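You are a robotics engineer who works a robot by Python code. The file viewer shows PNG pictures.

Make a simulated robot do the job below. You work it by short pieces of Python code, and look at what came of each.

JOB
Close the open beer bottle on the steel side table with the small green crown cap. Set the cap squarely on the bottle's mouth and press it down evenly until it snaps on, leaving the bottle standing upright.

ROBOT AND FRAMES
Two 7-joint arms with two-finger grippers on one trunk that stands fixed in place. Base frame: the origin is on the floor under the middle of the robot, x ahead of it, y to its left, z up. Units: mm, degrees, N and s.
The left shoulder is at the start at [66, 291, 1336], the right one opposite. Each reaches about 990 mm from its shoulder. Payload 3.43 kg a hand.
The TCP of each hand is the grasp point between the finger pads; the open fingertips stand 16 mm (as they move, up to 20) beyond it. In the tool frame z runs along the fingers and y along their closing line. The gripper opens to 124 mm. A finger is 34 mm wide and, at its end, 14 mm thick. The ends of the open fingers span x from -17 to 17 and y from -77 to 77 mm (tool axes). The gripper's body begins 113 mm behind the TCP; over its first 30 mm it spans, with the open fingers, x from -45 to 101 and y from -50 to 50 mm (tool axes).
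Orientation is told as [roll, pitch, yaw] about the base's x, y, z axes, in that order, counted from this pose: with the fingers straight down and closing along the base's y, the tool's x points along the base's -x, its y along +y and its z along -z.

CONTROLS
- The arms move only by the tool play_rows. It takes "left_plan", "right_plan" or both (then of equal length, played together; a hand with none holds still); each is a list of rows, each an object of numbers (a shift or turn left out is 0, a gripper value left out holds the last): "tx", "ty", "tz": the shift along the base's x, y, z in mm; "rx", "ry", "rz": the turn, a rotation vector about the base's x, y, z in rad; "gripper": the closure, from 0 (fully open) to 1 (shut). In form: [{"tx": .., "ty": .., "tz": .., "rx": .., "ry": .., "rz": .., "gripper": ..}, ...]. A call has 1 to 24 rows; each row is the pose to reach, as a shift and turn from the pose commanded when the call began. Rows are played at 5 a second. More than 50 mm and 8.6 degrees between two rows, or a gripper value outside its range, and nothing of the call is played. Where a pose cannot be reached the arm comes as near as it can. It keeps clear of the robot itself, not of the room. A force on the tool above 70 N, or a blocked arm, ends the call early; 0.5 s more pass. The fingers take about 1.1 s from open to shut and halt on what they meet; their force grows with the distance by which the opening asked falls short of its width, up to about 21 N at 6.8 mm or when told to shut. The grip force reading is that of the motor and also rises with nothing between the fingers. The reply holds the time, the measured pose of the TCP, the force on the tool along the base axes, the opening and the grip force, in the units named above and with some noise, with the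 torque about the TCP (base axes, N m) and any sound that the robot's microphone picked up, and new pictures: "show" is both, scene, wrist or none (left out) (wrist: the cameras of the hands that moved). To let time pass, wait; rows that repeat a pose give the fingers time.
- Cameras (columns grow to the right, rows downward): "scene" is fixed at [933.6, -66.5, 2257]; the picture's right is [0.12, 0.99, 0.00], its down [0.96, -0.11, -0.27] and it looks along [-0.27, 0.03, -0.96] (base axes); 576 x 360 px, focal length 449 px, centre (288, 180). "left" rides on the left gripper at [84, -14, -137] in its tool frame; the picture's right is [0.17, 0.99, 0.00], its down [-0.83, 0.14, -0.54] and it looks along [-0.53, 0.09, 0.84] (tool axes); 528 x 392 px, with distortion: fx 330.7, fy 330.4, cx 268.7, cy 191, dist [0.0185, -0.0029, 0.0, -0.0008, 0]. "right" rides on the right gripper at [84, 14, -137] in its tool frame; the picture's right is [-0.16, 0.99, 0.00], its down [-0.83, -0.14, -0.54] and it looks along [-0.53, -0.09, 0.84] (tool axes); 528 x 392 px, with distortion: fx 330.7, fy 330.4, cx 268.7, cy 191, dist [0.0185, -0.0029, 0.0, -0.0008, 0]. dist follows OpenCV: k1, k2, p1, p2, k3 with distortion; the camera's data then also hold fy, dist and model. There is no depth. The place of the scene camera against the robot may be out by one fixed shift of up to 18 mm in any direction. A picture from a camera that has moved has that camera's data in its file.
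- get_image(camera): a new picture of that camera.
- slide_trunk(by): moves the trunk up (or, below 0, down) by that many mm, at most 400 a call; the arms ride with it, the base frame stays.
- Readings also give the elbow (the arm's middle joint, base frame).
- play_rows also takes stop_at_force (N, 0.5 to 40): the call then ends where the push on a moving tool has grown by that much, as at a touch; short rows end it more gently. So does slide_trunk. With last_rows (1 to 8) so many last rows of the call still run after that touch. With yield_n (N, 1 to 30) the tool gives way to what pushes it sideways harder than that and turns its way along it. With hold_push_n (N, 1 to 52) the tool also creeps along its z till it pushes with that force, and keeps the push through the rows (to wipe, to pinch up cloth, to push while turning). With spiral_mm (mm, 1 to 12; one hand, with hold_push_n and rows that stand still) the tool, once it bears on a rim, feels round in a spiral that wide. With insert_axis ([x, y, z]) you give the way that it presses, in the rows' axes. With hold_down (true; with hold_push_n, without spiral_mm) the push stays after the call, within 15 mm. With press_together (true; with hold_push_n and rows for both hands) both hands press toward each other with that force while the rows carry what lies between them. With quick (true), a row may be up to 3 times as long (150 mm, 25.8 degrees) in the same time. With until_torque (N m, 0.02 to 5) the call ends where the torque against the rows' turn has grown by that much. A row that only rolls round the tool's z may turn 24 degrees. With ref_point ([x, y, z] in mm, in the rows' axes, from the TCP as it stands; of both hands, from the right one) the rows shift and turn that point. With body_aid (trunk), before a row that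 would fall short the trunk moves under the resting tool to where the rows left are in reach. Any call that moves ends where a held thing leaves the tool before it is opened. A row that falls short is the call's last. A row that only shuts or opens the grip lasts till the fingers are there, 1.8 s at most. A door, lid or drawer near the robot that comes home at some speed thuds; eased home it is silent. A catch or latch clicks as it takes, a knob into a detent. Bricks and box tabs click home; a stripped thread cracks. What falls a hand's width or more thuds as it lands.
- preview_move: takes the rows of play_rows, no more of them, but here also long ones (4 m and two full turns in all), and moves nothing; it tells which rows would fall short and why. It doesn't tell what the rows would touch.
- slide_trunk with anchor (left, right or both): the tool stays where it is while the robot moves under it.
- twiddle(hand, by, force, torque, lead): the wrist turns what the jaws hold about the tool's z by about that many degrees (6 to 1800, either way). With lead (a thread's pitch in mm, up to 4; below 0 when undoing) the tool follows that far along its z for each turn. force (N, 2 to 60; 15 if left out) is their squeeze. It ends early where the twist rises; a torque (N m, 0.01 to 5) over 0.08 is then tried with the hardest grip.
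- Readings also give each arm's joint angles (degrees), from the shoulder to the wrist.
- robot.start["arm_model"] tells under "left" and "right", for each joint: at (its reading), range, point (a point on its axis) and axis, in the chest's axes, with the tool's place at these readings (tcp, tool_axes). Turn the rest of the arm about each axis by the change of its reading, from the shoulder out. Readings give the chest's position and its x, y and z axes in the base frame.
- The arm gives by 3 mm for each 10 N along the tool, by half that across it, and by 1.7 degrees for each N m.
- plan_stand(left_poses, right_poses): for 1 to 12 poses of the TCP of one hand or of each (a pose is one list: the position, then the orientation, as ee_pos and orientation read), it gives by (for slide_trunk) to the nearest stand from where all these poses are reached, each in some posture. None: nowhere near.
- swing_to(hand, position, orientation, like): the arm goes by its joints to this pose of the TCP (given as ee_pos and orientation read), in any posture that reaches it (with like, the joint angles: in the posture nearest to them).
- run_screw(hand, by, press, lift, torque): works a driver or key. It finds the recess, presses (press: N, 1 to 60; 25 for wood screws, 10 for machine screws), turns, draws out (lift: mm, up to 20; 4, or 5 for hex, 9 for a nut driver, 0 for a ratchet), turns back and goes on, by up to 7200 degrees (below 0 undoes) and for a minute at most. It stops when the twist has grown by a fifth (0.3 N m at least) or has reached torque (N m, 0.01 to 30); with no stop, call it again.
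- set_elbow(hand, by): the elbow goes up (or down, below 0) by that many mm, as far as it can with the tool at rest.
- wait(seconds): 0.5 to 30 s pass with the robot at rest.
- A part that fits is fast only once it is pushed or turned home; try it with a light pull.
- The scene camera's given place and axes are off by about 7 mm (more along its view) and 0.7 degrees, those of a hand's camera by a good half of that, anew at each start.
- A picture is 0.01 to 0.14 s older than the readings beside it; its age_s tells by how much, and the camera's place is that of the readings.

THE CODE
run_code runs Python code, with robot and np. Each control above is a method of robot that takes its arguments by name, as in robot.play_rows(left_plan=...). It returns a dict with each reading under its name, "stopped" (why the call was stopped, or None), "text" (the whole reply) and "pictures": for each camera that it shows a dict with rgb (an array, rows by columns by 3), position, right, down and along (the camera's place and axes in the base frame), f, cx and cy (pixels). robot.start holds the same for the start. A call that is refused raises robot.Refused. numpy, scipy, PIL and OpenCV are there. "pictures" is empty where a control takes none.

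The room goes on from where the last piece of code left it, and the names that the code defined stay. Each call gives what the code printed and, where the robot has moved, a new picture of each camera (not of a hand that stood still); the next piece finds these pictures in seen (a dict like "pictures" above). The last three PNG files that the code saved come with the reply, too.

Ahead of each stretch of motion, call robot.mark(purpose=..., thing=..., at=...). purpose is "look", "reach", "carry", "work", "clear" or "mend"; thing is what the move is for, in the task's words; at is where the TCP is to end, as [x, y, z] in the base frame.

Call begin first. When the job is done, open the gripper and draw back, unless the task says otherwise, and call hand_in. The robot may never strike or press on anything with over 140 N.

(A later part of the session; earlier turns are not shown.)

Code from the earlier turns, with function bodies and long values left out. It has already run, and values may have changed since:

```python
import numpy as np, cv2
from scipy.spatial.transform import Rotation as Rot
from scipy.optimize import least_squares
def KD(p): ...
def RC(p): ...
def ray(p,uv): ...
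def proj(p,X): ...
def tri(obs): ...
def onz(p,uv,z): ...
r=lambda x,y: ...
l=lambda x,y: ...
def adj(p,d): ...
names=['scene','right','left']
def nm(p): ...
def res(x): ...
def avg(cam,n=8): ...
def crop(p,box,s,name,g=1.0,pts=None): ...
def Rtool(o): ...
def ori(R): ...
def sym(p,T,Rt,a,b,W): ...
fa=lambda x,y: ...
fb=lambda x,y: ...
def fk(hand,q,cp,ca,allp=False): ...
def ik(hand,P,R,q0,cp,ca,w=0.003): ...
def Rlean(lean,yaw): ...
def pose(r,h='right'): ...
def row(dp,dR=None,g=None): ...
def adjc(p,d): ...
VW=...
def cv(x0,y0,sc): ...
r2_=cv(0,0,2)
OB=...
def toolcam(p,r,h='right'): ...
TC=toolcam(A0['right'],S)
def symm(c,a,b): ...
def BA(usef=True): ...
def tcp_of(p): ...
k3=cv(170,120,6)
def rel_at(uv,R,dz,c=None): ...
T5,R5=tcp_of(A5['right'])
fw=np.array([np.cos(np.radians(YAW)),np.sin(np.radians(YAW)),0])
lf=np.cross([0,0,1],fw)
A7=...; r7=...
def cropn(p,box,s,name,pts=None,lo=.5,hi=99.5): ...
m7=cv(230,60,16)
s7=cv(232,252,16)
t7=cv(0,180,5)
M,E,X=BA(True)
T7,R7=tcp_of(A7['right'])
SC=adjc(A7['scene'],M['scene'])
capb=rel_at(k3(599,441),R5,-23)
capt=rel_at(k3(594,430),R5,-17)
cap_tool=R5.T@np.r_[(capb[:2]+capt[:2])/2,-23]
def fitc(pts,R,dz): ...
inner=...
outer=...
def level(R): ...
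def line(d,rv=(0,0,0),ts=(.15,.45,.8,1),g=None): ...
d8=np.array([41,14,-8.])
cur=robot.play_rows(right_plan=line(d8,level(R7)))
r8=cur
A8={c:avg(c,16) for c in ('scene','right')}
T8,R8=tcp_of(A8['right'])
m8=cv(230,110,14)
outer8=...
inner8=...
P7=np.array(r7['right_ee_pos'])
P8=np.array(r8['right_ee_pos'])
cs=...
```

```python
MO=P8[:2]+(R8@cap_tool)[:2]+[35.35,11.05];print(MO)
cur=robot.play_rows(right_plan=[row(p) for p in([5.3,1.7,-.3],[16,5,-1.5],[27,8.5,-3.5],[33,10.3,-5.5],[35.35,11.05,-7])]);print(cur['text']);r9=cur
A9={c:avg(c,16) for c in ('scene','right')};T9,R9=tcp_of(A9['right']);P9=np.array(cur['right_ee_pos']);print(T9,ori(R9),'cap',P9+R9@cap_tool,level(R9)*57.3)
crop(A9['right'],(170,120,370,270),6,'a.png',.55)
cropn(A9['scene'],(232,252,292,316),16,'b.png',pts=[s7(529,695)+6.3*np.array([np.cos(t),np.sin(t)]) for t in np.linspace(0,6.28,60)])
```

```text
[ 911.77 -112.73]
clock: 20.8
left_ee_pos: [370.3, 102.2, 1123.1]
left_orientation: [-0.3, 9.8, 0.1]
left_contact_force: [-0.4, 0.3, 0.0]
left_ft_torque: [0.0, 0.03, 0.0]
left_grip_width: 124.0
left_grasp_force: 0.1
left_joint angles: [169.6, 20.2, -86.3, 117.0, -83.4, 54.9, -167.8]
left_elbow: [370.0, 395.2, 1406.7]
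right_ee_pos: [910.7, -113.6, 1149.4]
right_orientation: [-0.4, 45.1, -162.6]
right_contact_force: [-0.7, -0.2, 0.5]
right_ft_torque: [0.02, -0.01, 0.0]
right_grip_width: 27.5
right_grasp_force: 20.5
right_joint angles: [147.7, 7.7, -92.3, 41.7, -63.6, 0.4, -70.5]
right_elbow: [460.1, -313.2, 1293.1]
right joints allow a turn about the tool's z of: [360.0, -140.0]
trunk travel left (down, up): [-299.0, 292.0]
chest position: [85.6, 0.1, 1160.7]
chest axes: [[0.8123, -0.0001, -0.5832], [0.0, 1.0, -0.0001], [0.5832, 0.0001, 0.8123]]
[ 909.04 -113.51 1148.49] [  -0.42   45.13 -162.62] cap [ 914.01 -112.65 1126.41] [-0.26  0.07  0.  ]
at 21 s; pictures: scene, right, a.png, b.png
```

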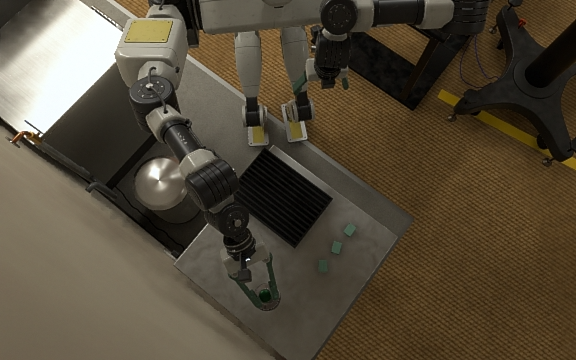

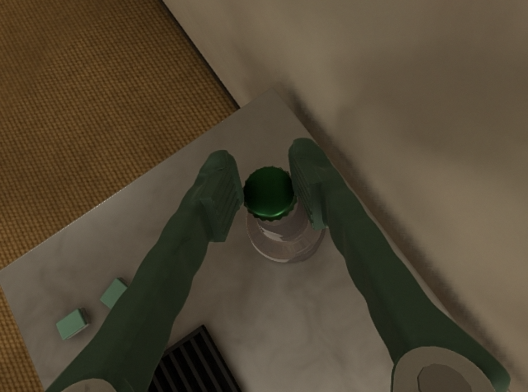

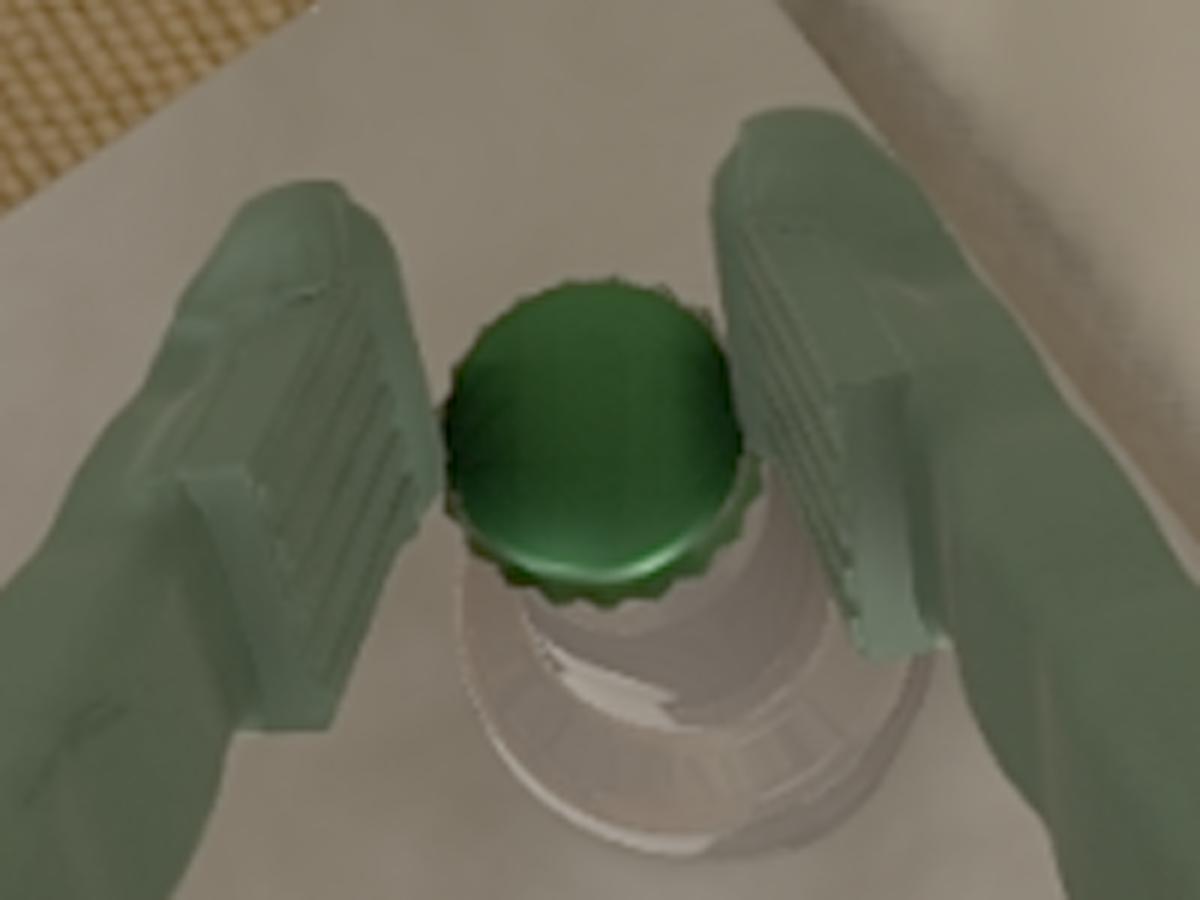

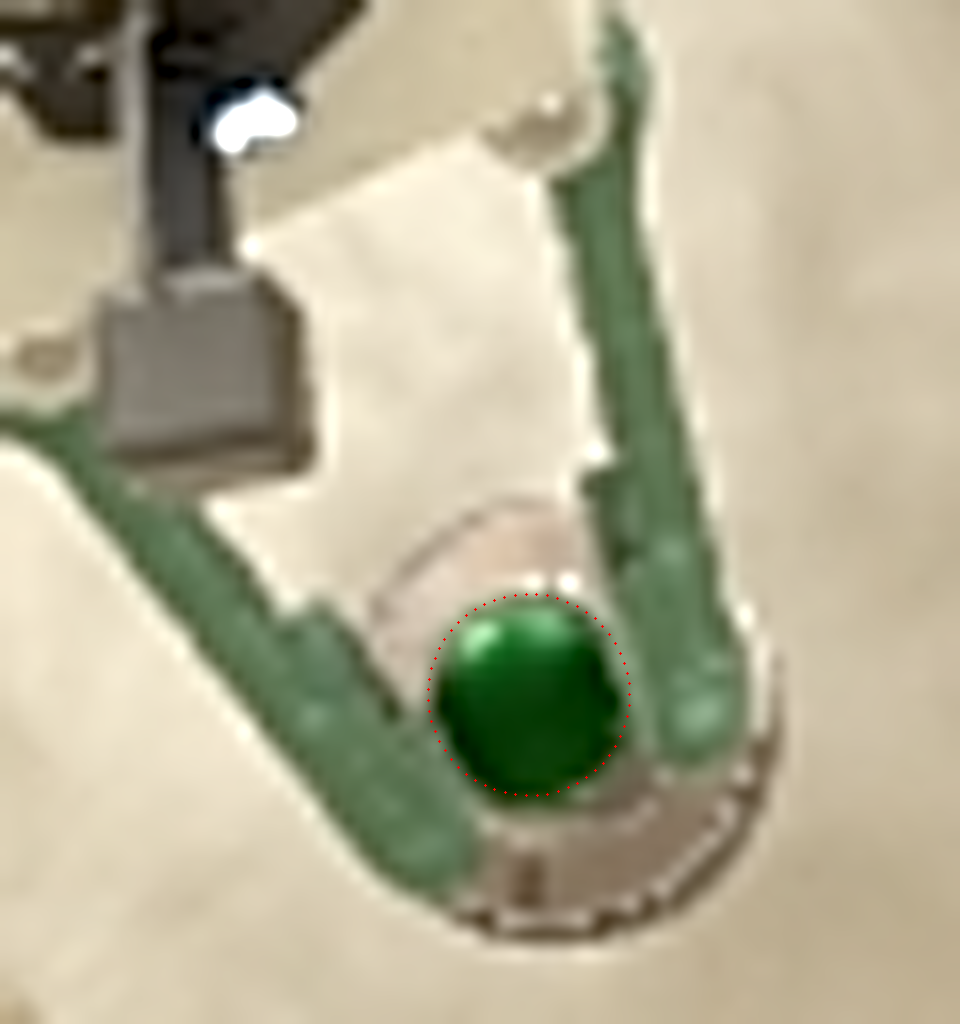

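```python
robot.mark(purpose='carry',thing='small green crown cap',at=[909,-114,1139])
cur=robot.play_rows(right_plan=[row([-1.0,0,-z]) for z in(1.5,3,4.5,6,7,8,9,10,11,12,13,14,15,16,17,18)],stop_at_force=3);print(cur['text']);r10=cur
A10={c:avg(c,16) for c in ('scene','right')};T10,R10=tcp_of(A10['right']);print(T10,ori(R10))
crop(A10['right'],(170,120,370,270),6,'a.png',.55)
ring=[s7(529,695)+6.3*np.array([np.cos(t),np.sin(t)]) for t in np.linspace(0,6.28,60)]
cropn(A10['scene'],(232,252,292,316),16,'b.png',pts=ring)
```

```text
clock: 23.9
left_ee_pos: [370.1, 102.2, 1123.1]
left_orientation: [-0.3, 9.8, 0.1]
left_contact_force: [0.2, -0.3, -0.6]
left_ft_torque: [-0.03, 0.0, 0.01]
left_grip_width: 124.0
left_grasp_force: 0.1
left_joint angles: [169.6, 20.2, -86.3, 117.0, -83.4, 54.9, -167.8]
left_elbow: [370.0, 395.2, 1406.7]
right_ee_pos: [910.2, -113.8, 1137.2]
right_orientation: [-0.4, 45.1, -162.6]
right_contact_force: [-0.9, 0.4, -0.2]
right_ft_torque: [-0.02, 0.0, 0.01]
right_grip_width: 27.5
right_grasp_force: 20.8
right_joint angles: [146.6, 8.9, -92.0, 44.1, -62.9, -1.0, -69.6]
right_elbow: [462.7, -319.7, 1285.7]
right joints allow a turn about the tool's z of: [360.0, -140.0]
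trunk travel left (down, up): [-299.0, 292.0]
chest position: [85.4, 0.1, 1160.7]
chest axes: [[0.8124, 0.0, -0.5831], [0.0, 1.0, -0.0001], [0.5831, 0.0, 0.8124]]
stopped in row 13 (right hand): the force on the tool changed by as much as was asked; the commanded pose now lies on the row's line, as far along as the tool got
[ 908.8  -115.85 1136.77] [  -0.42   45.1  -162.66]
at 24 s; pictures: scene, right, a.png, b.png
```

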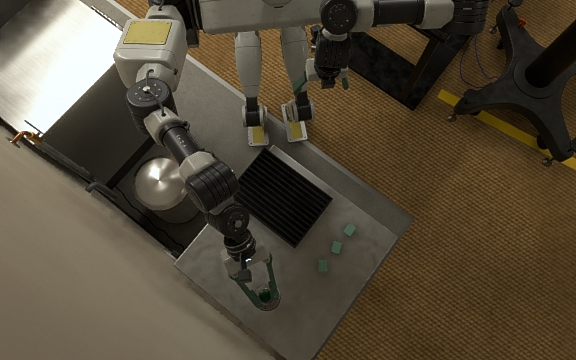

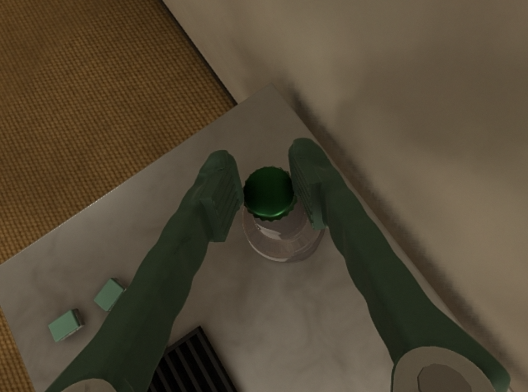

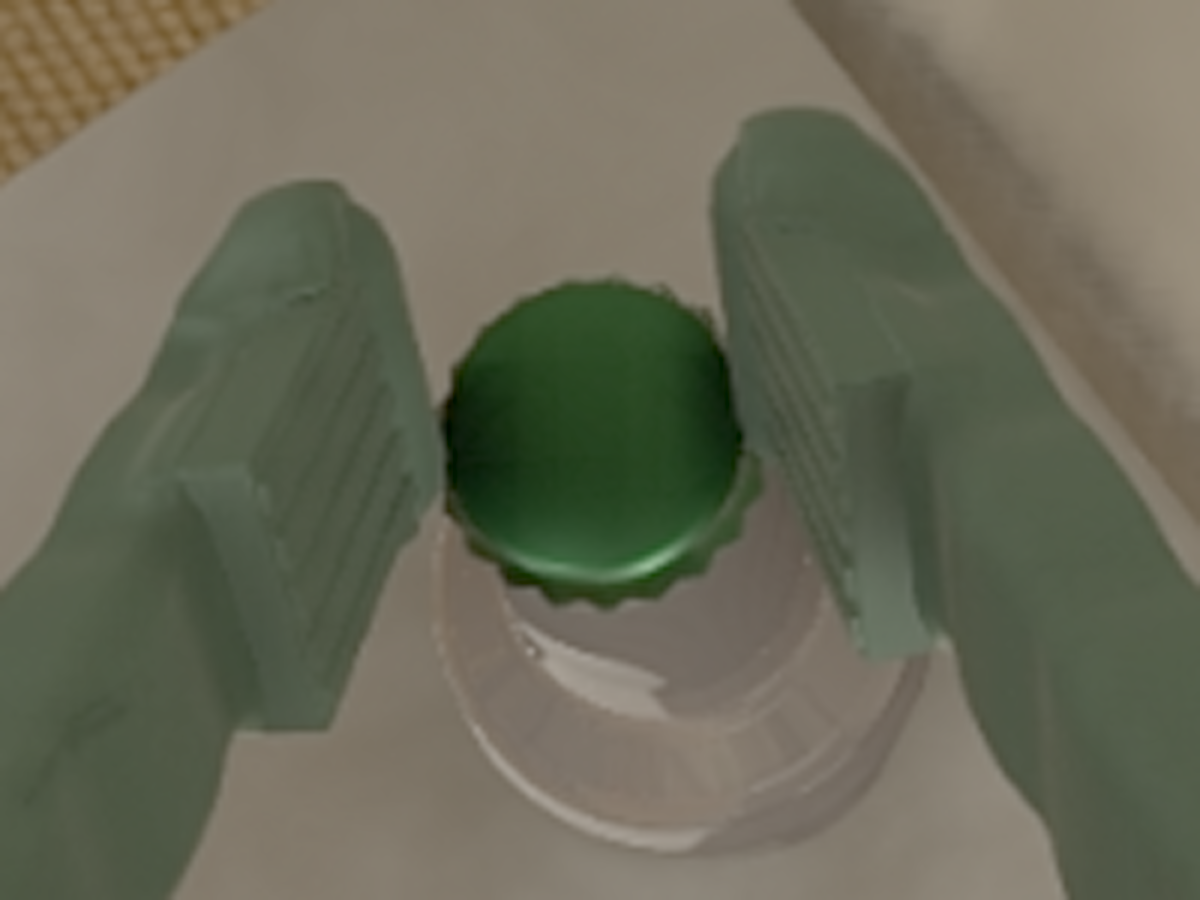

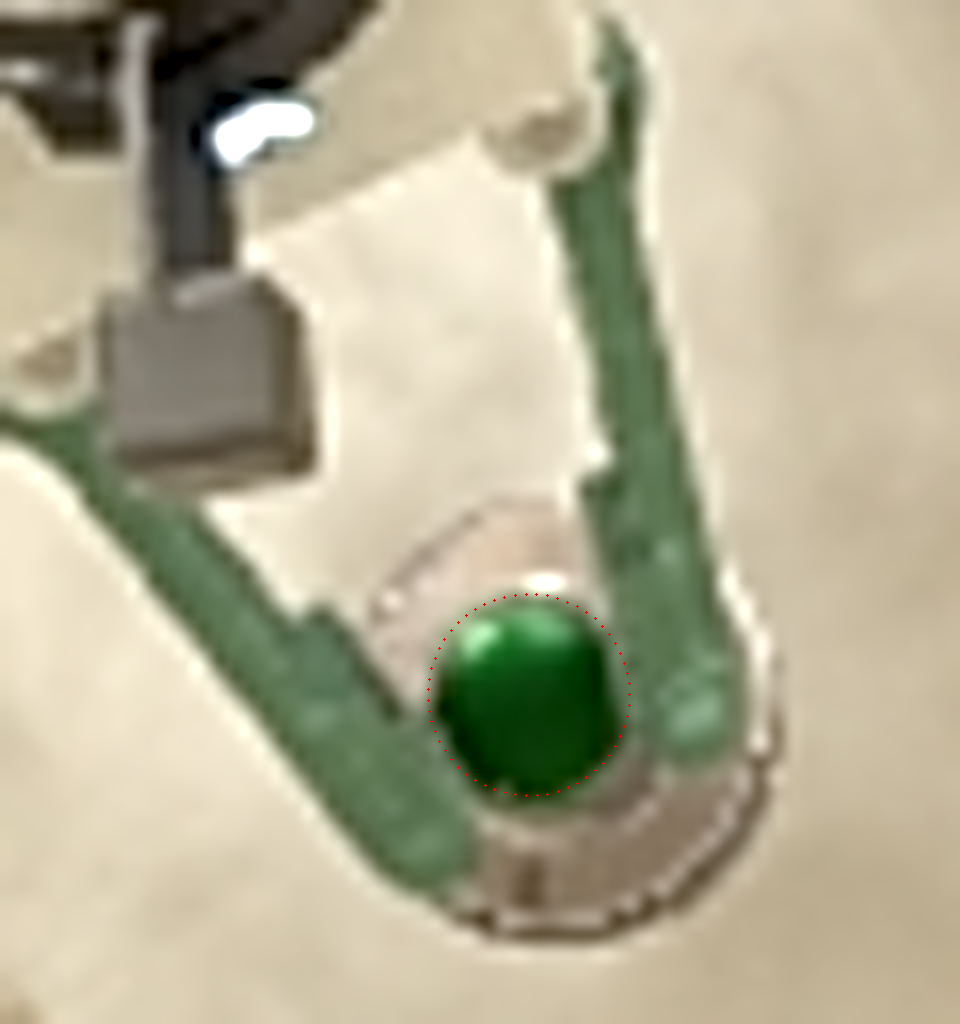

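```python
def brief(r):
    print('\n'.join(l for l in r['text'].split('\n') if not l.startswith(('left_','chest','trunk','right_joint','right_elbow','right joints'))))
robot.mark(purpose='work',thing='small green crown cap',at=[909,-114,1135])
cur=robot.play_rows(right_plan=[row(fw*.12*z+[0,0,-z]) for z in(1,2,3,3.5,3.5,3.5)]);brief(cur);r11=cur
A11={c:avg(c,8) for c in ('scene','right')}
crop(A11['right'],(170,120,370,270),6,'a.png',.55)
cropn(A11['scene'],(232,252,292,316),16,'b.png',pts=ring)
```

```text
clock: 25.2
right_ee_pos: [910.0, -113.6, 1137.2]
right_orientation: [-0.4, 45.2, -162.6]
right_contact_force: [0.9, 0.5, 5.3]
right_mean force: [-0.1, 0.57, 4.3]
right_ft_torque: [0.01, -0.01, -0.01]
right_grip_width: 27.5
right_grasp_force: 20.6
at 25 s; pictures: scene, a.png, b.png
```

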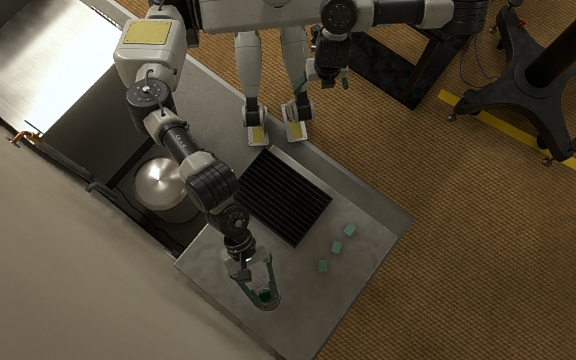

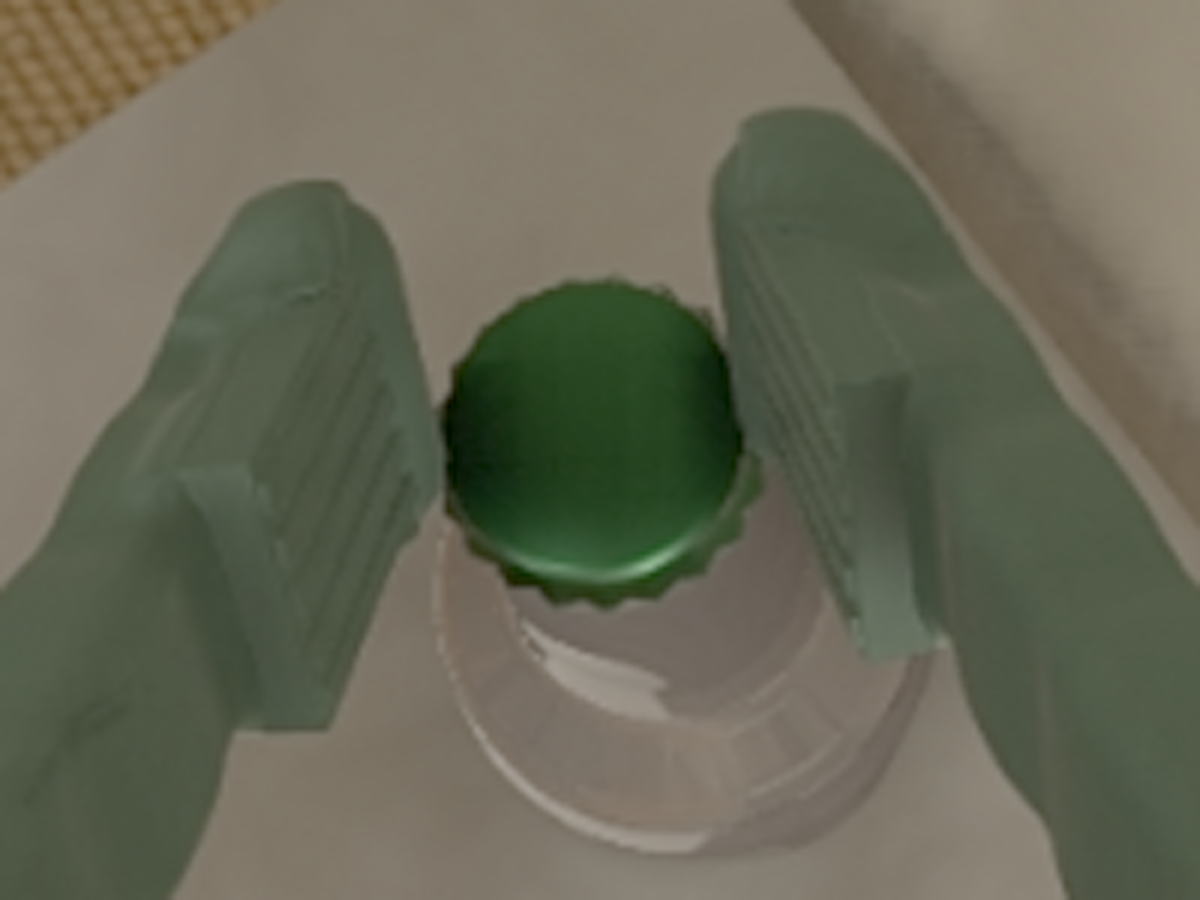

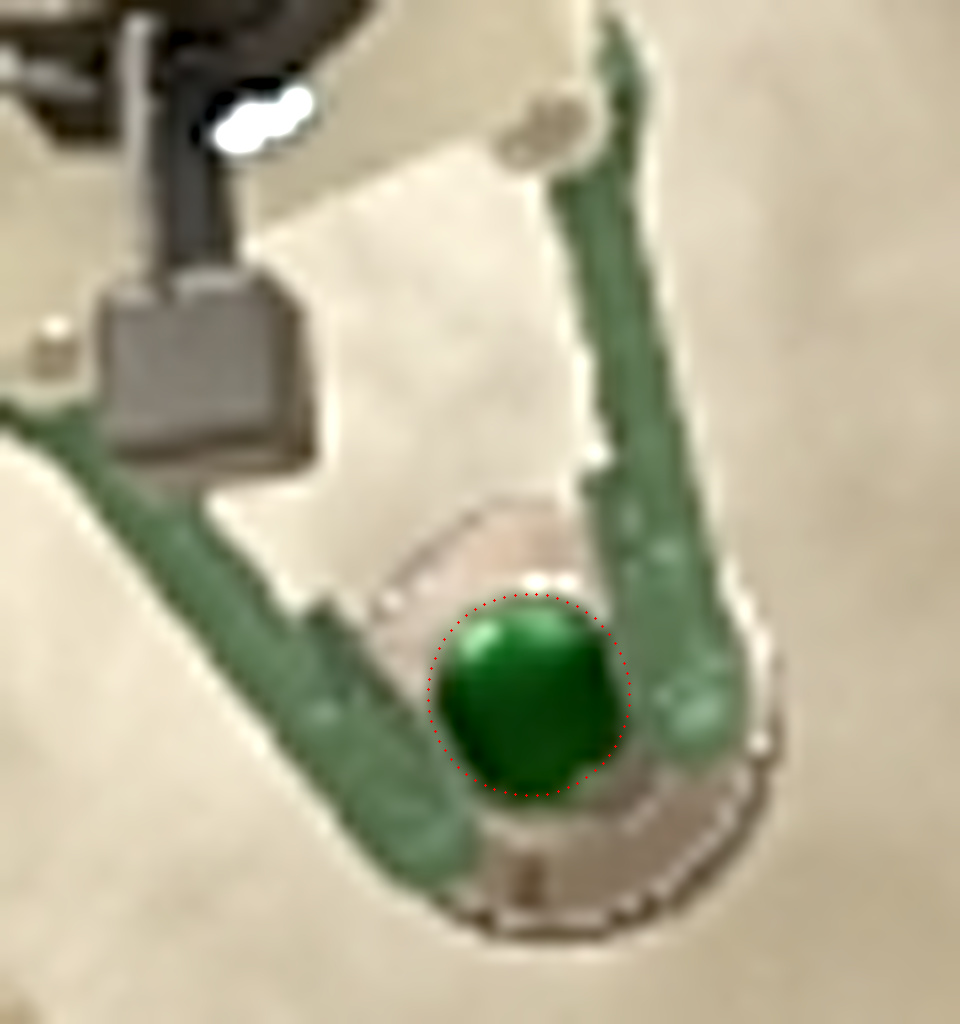

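```python
cur=robot.play_rows(right_plan=[row(fw*.15*z+[0,.03*z,-z]) for z in(1.3,2.6,3.9,5,5,5)]);brief(cur);r12=cur
A12={c:avg(c,8) for c in ('scene','right')}
crop(A12['right'],(170,120,370,270),6,'a.png',.55)
```

```text
clock: 26.5
right_ee_pos: [909.9, -113.6, 1137.1]
right_orientation: [-0.4, 45.7, -162.7]
right_contact_force: [-0.4, -0.6, 14.1]
right_mean force: [-0.09, -0.38, 12.4]
right_ft_torque: [-0.01, 0.01, -0.02]
right_grip_width: 27.5
right_grasp_force: 19.6
at 27 s; pictures: scene, a.png
```

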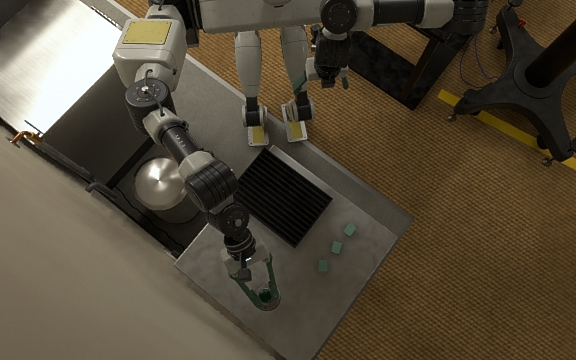

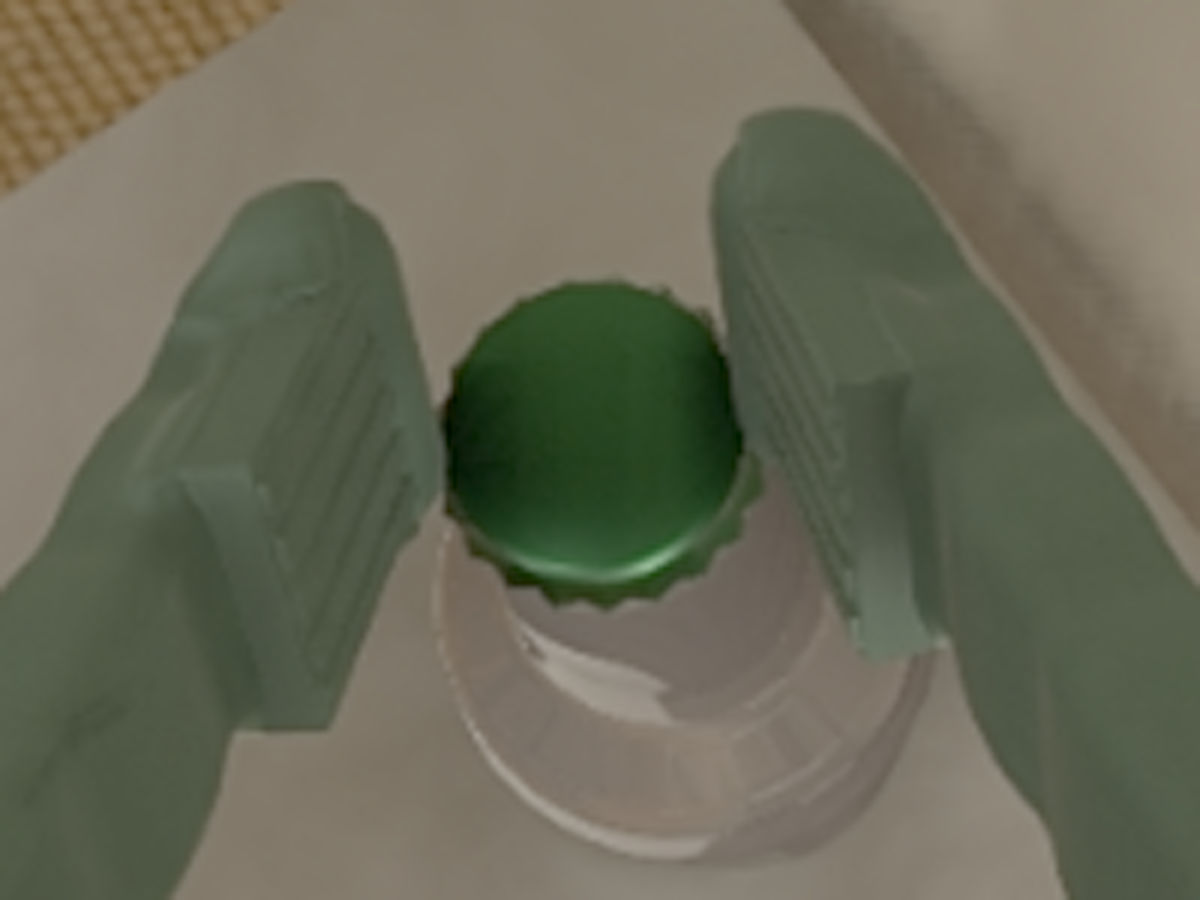

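```python
def press(zs,k=.15,ky=.02,rot=.08): return [row(fw*k*z+[0,ky*z,-z],Rot.from_rotvec(lf*np.radians(rot*z)).as_matrix()) for z in zs]
cur=robot.play_rows(right_plan=press((1.3,2.6,3.9,5.2,6,6),k=.18));brief(cur);r13=cur
A13={c:avg(c,8) for c in ('scene','right')}
crop(A13['right'],(170,120,370,270),6,'a.png',.55)
```

```text
clock: 27.8
right_ee_pos: [909.9, -113.3, 1137.1]
right_orientation: [-0.3, 45.6, -162.7]
right_contact_force: [0.0, -2.0, 21.8]
right_ft_torque: [-0.04, -0.04, 0.0]
right_grip_width: 27.5
right_grasp_force: 19.9
at 28 s; pictures: scene, a.png
```

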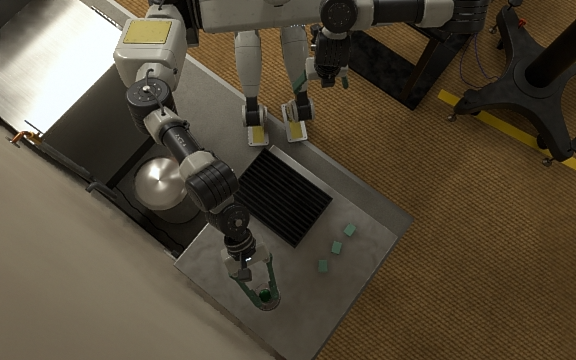

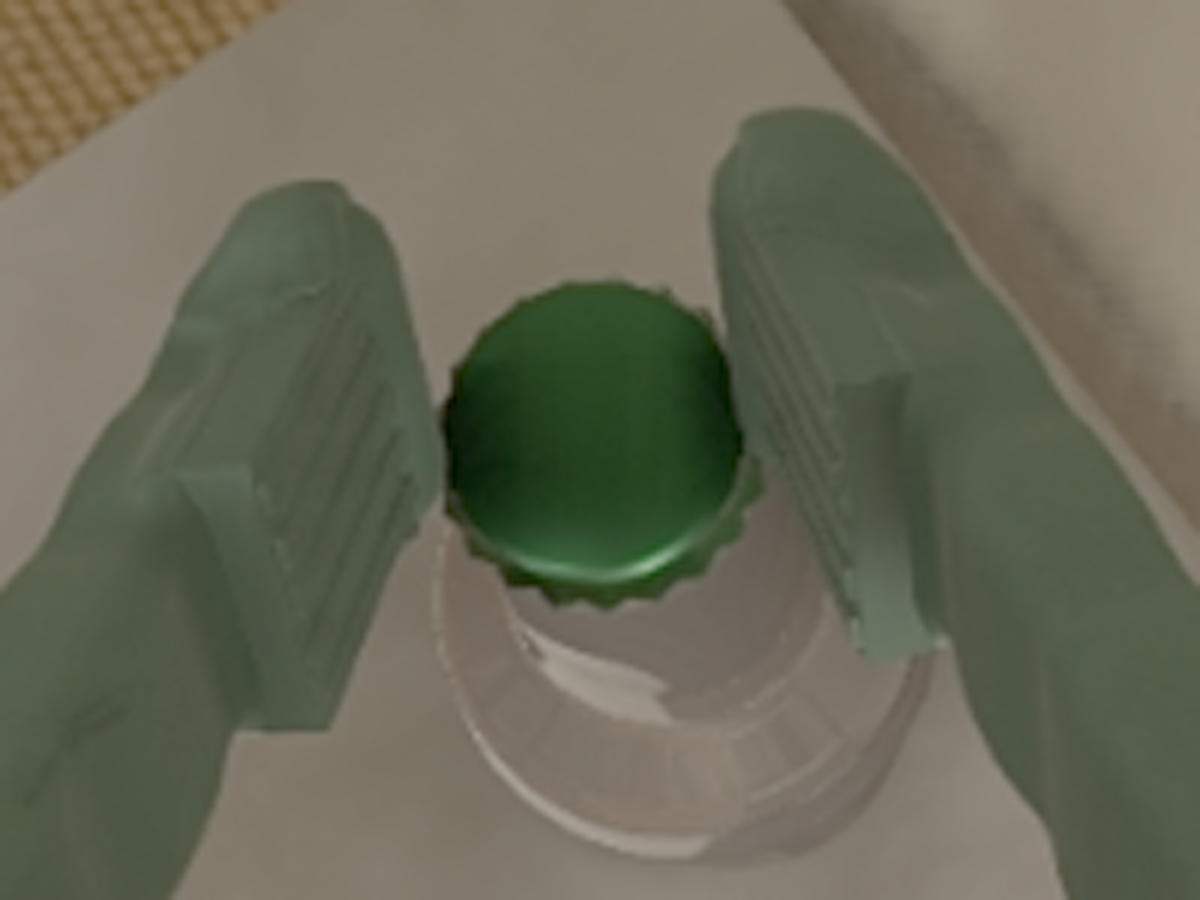

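```python
cur=robot.play_rows(right_plan=press((1.3,2.6,3.9,5,5),k=.18,ky=-.16));brief(cur);r14=cur
A14={c:avg(c,8) for c in ('scene','right')}
crop(A14['right'],(170,120,370,270),6,'a.png',.55)
```

```text
clock: 28.9
right_ee_pos: [910.0, -113.4, 1137.0]
right_orientation: [-0.4, 45.4, -162.4]
right_contact_force: [0.0, -2.0, 28.9]
right_ft_torque: [-0.02, 0.01, 0.01]
right_grip_width: 27.5
right_grasp_force: 20.2
at 29 s; pictures: scene, a.png
```

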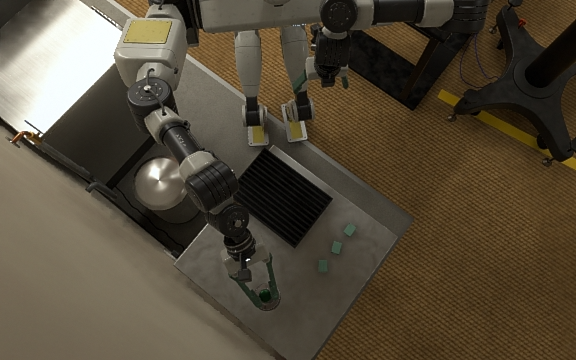

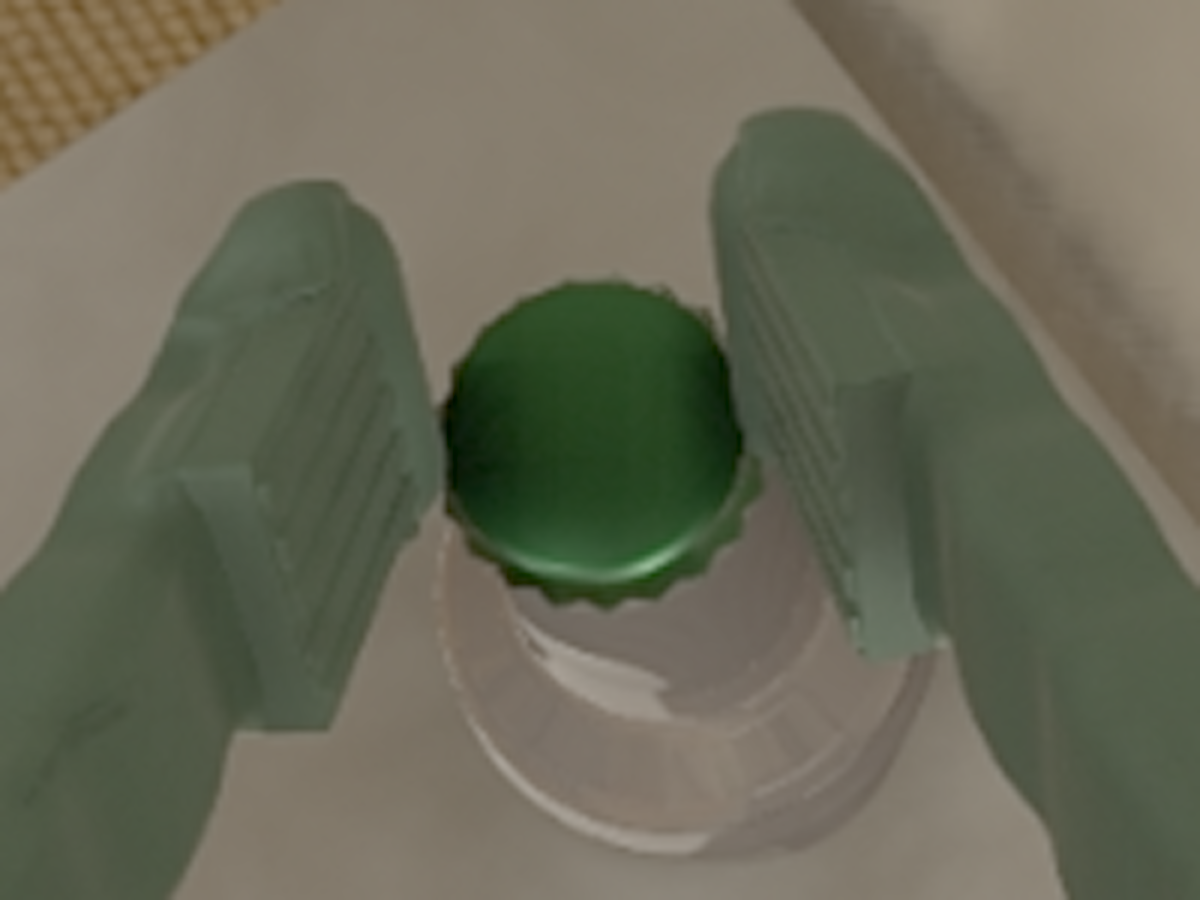

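```python
cur=robot.play_rows(right_plan=press((1.2,2.4,3.6,4.8,6,6),k=.18,ky=-.17,rot=.06));brief(cur);r15=cur
A15={c:avg(c,8) for c in ('scene','right')}
crop(A15['right'],(170,120,370,270),6,'a.png',.55)
```

```text
clock: 30.9
right_ee_pos: [913.3, -113.5, 1116.2]
right_orientation: [-0.4, 43.8, -162.4]
right_contact_force: [-0.1, 1.4, 5.7]
right_ft_torque: [-0.03, -0.04, 0.03]
right_grip_width: 25.4
right_grasp_force: 16.2
heard: thud
at 31 s; pictures: scene, right, a.png
```

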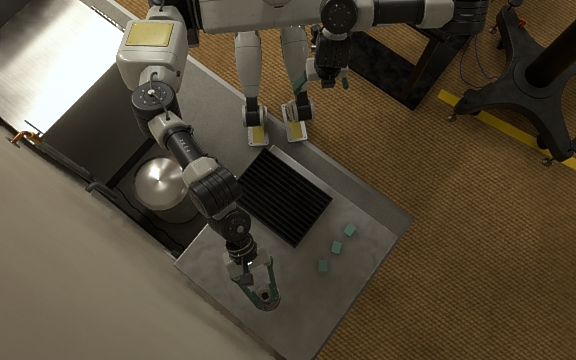

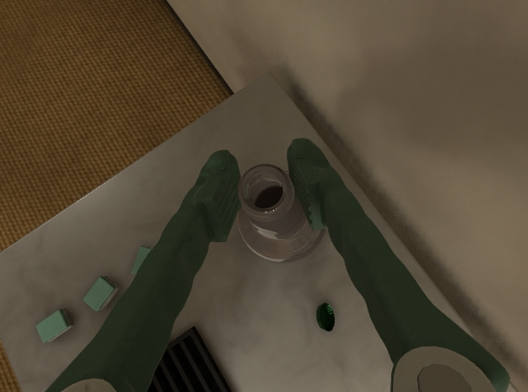

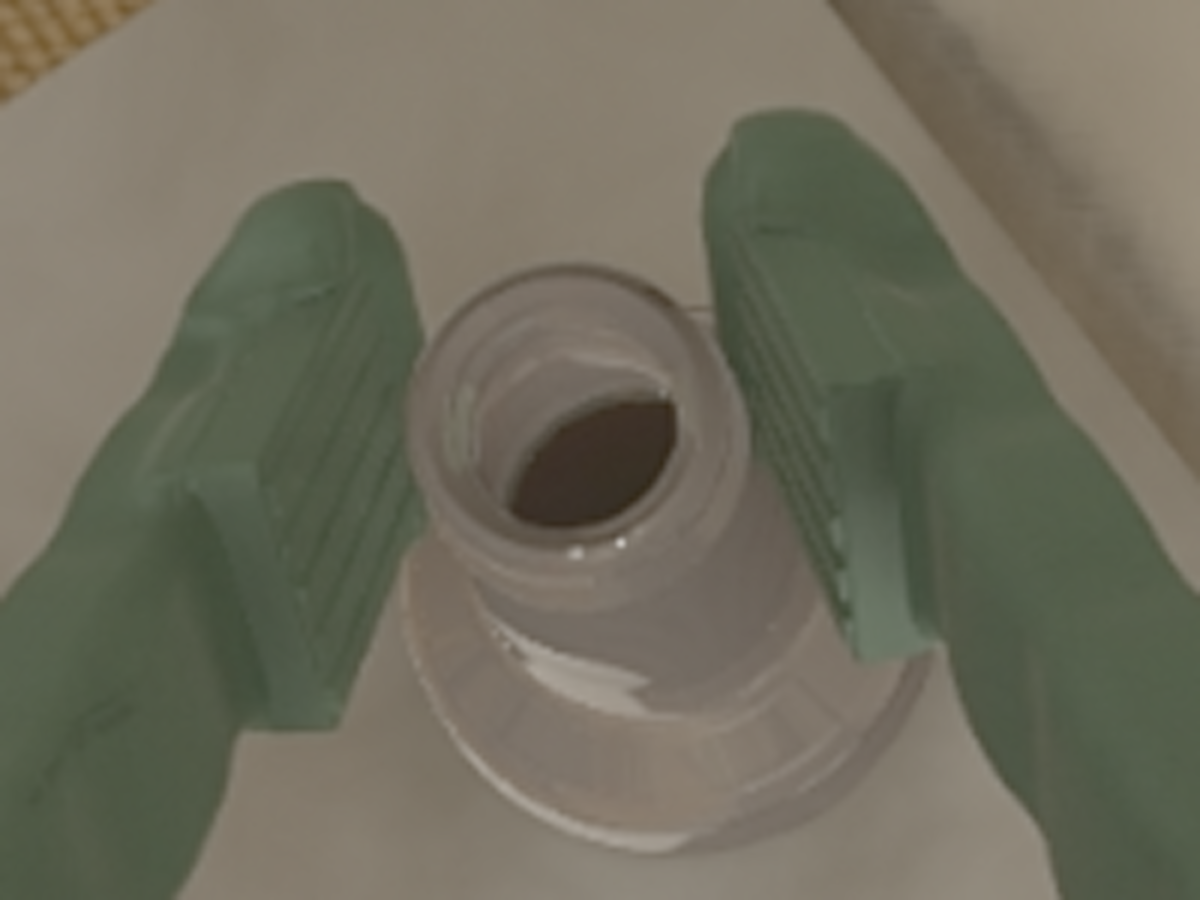

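```python
B={c:avg(c,8) for c in names}
crop(A15['right'],(270,270,400,370),7,'a.png',.55)
crop(B['right'],(0,0,528,392),2,'b.png',.6)
crop(B['scene'],(160,130,420,360),4,'c.png',.7)
```

```text
at 31 s; pictures: a.png, b.png, c.png
```

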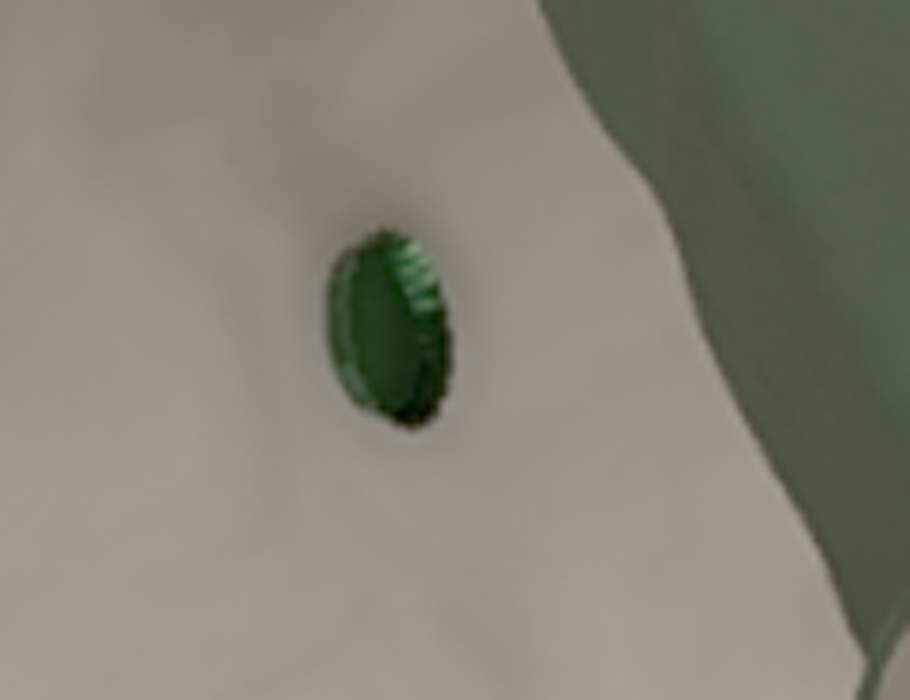

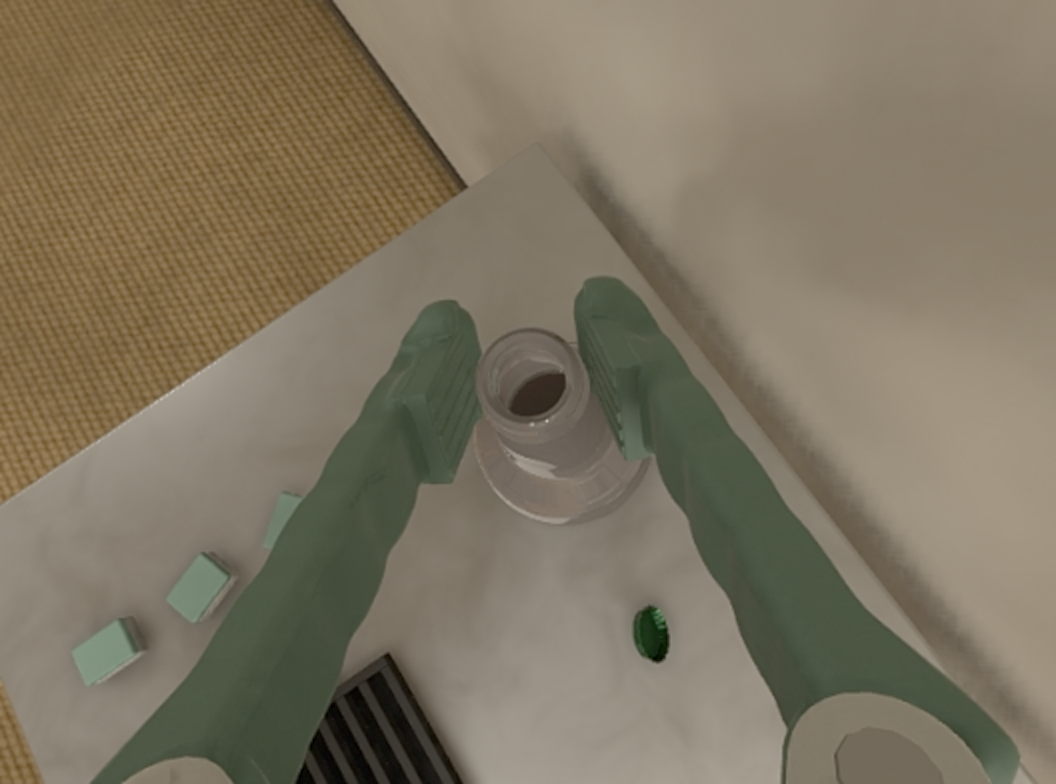

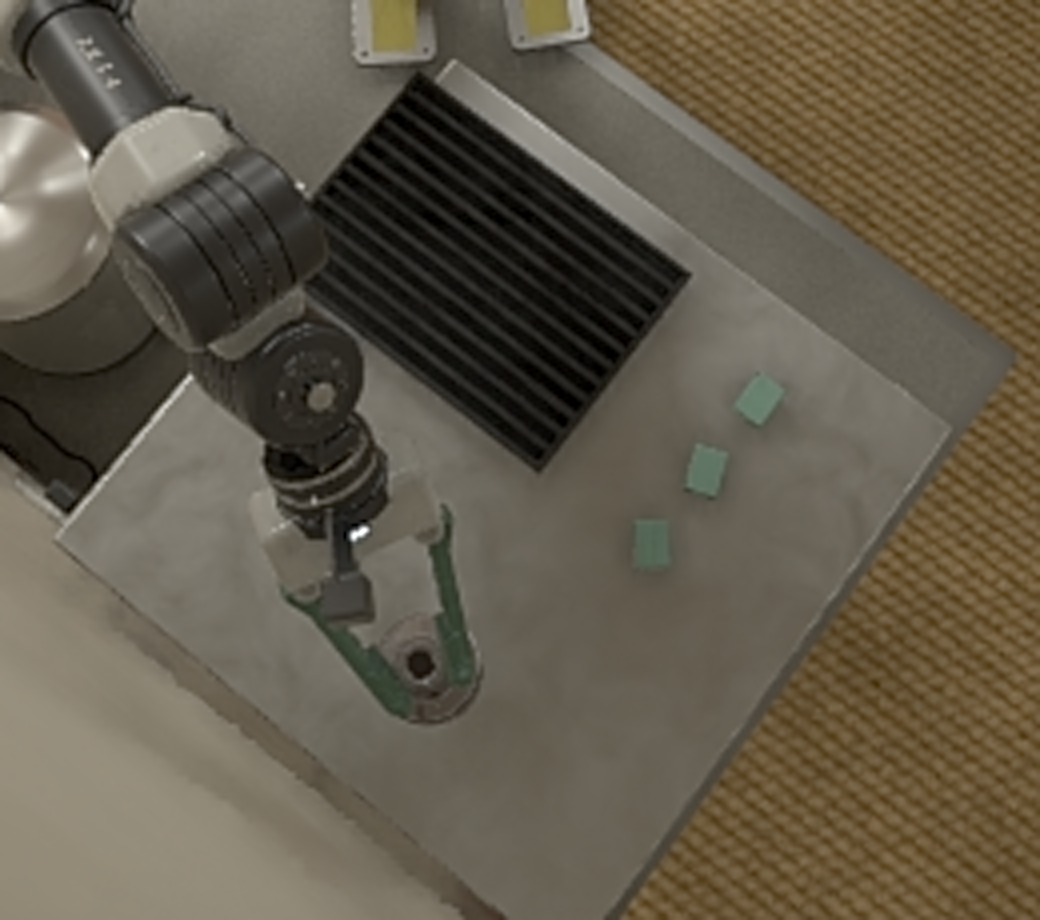

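```python
PB,RB=pose(cur);TB,RB2=tcp_of(B['right']);print(PB,TB)
def camat(P,R):
    c=adjc(TC,M['right']);q=dict(c);q['position']=P+R@c['position']
    for k in('right','down','along'):q[k]=R@c[k]
    return q
CB=camat(PB,RB2)
print(np.abs(B['right']['rgbf']-A15['right']['rgbf'])[295:340,305:345].max())
kb=cv(270,270,7)
rim=np.array([kb(*z) for z in((385,229),(410,237),(432,262),(447,305),(454,350),(450,395),(435,422),(412,430),(388,420),(366,385),(352,335),(352,285),(364,243))])
def circ(x,r=15.8,off=0,n=200):
    c=np.array([x[0],x[1],865.]);nn=np.array([np.cos(x[2])*np.cos(x[3]),np.sin(x[2])*np.cos(x[3]),np.sin(x[3])]);a=np.cross([0,0,1],nn);a/=np.linalg.norm(a);b=np.cross(nn,a)
    t=np.linspace(0,2*np.pi,n)[:,None];return c+off*nn+r*(a*np.cos(t)+b*np.sin(t))
c0=onz(CB,kb(400,330),865)
f=lambda x:np.linalg.norm(proj(CB,circ(x,n=2000))[None]-rim[:,None],axis=2).min(1)
so=least_squares(f,[c0[0],c0[1],-1.3,0],diff_step=1e-4);print(so.x[:2],np.degrees(so.x[2:]),so.fun);ce=so.x
cropn(B['right'],(300,292,352,342),18,'a.png',pts=list(proj(CB,circ(ce,n=60)))+list(proj(CB,circ(ce,14.2,-6,n=40))))
for k,uv in(('b3',r2_(104,649)),('b2',r2_(198,584)),('matF',r2_(388,653))):print(k,onz(CB,uv,X[k][2]),X[k])
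om=[k3(*z) for z in((407,420),(420,360),(460,305),(520,270),(580,262),(640,275),(700,318),(738,375),(750,430),(415,480))]
for zm in(1116,1118,1120,1122):print(zm,fitc(om,RB2,zm-2-PB[2])[0]+np.r_[PB[:2],0])
crop(B['left'],(0,230,264,392),4,'b.png',.6)
```

```text
[ 913.3 -113.5 1116.2] [ 911.67 -115.05 1115.41]
2.0
[ 820.93 -172.91] [-78.11 -29.44] [0.06 0.08 0.11 0.13 0.02 0.14 0.01 0.23 0.15 0.03 0.01 0.15 0.1 ]
b3 [740.89 162.5  864.42] [738.47 158.91 864.42]
b2 [791.12 112.62 864.43] [787.86 109.17 864.43]
matF [775.79 -17.77 860.71] [775.2  -18.76 860.71]
1116 [ 913.61 -113.37   14.46]
1118 [ 913.28 -113.69   14.28]
1120 [ 912.94 -114.02   14.1 ]
1122 [ 912.61 -114.34   13.92]
at 31 s; pictures: a.png, b.png
```

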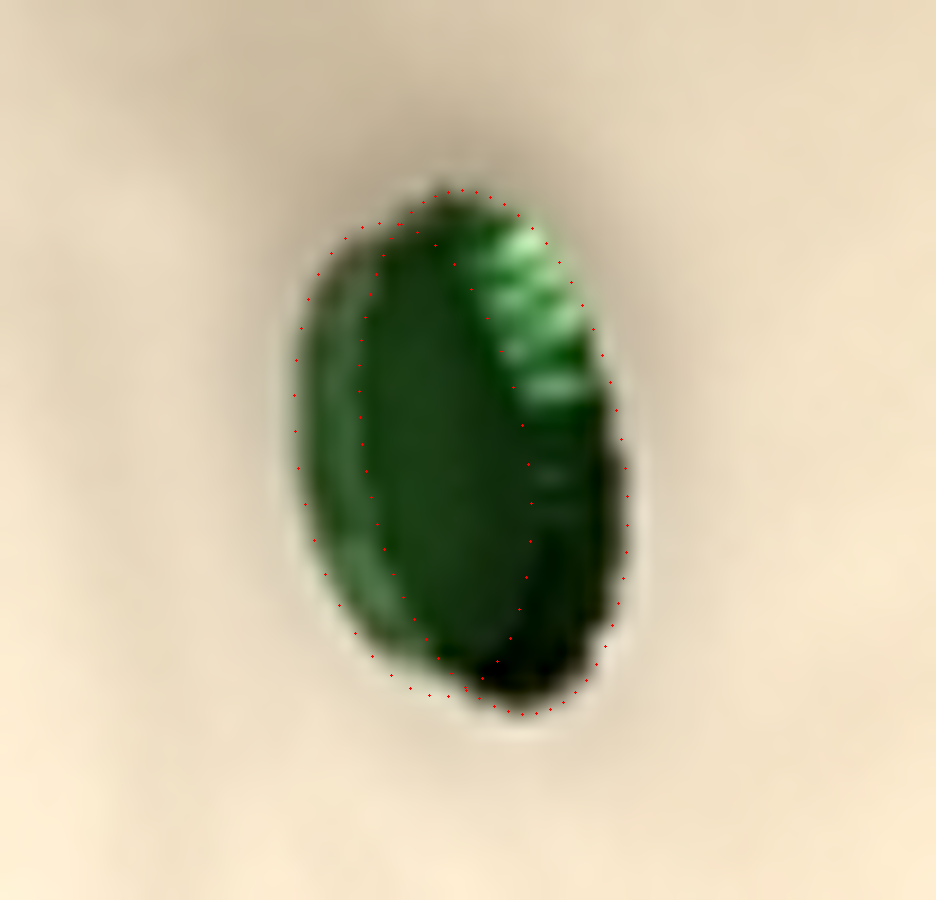

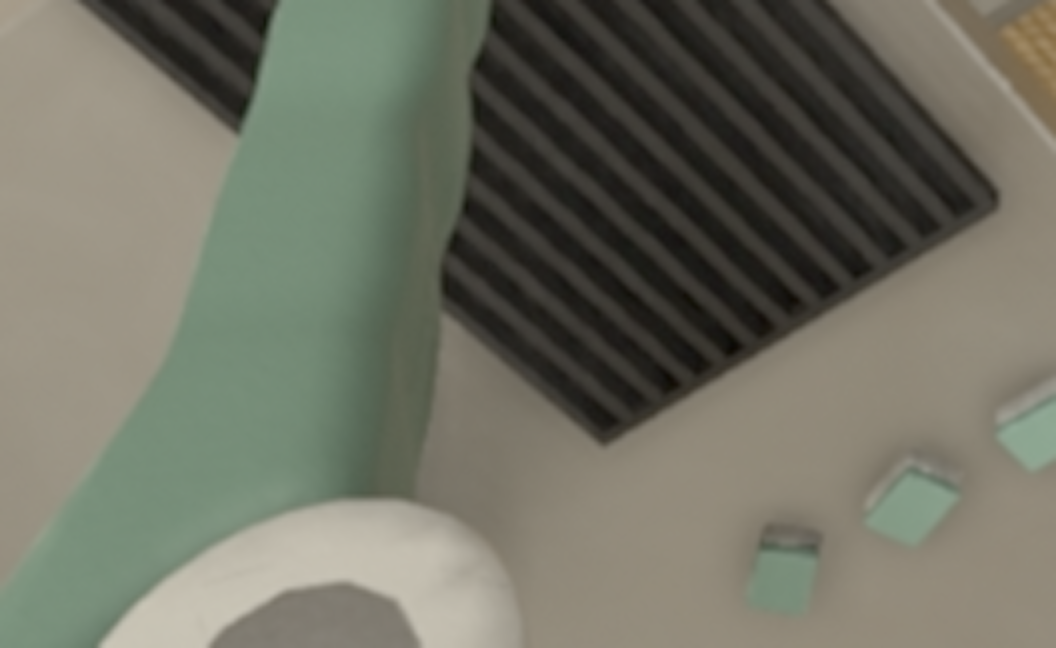

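```python
robot.mark(purpose='mend',thing='beer bottle',at=[912,-114,1117])
cur=robot.play_rows(right_plan=[row([-.3,0,2],None,.8),row([-.6,0,3.5],None,.72),row([-.6,0,4],None,.62),row([-.6,0,4.5],None,.52)]);brief(cur);r16=cur
B={c:avg(c,8) for c in ('scene','right')}
crop(B['right'],(0,0,528,392),2,'b.png',.6)
```

```text
clock: 32.4
right_ee_pos: [914.0, -113.9, 1115.0]
right_orientation: [-0.6, 43.6, -162.7]
right_contact_force: [0.1, -0.3, 1.0]
right_ft_torque: [0.03, -0.03, 0.02]
right_grip_width: 59.0
right_grasp_force: 0.2
at 32 s; pictures: scene, right, b.png
```

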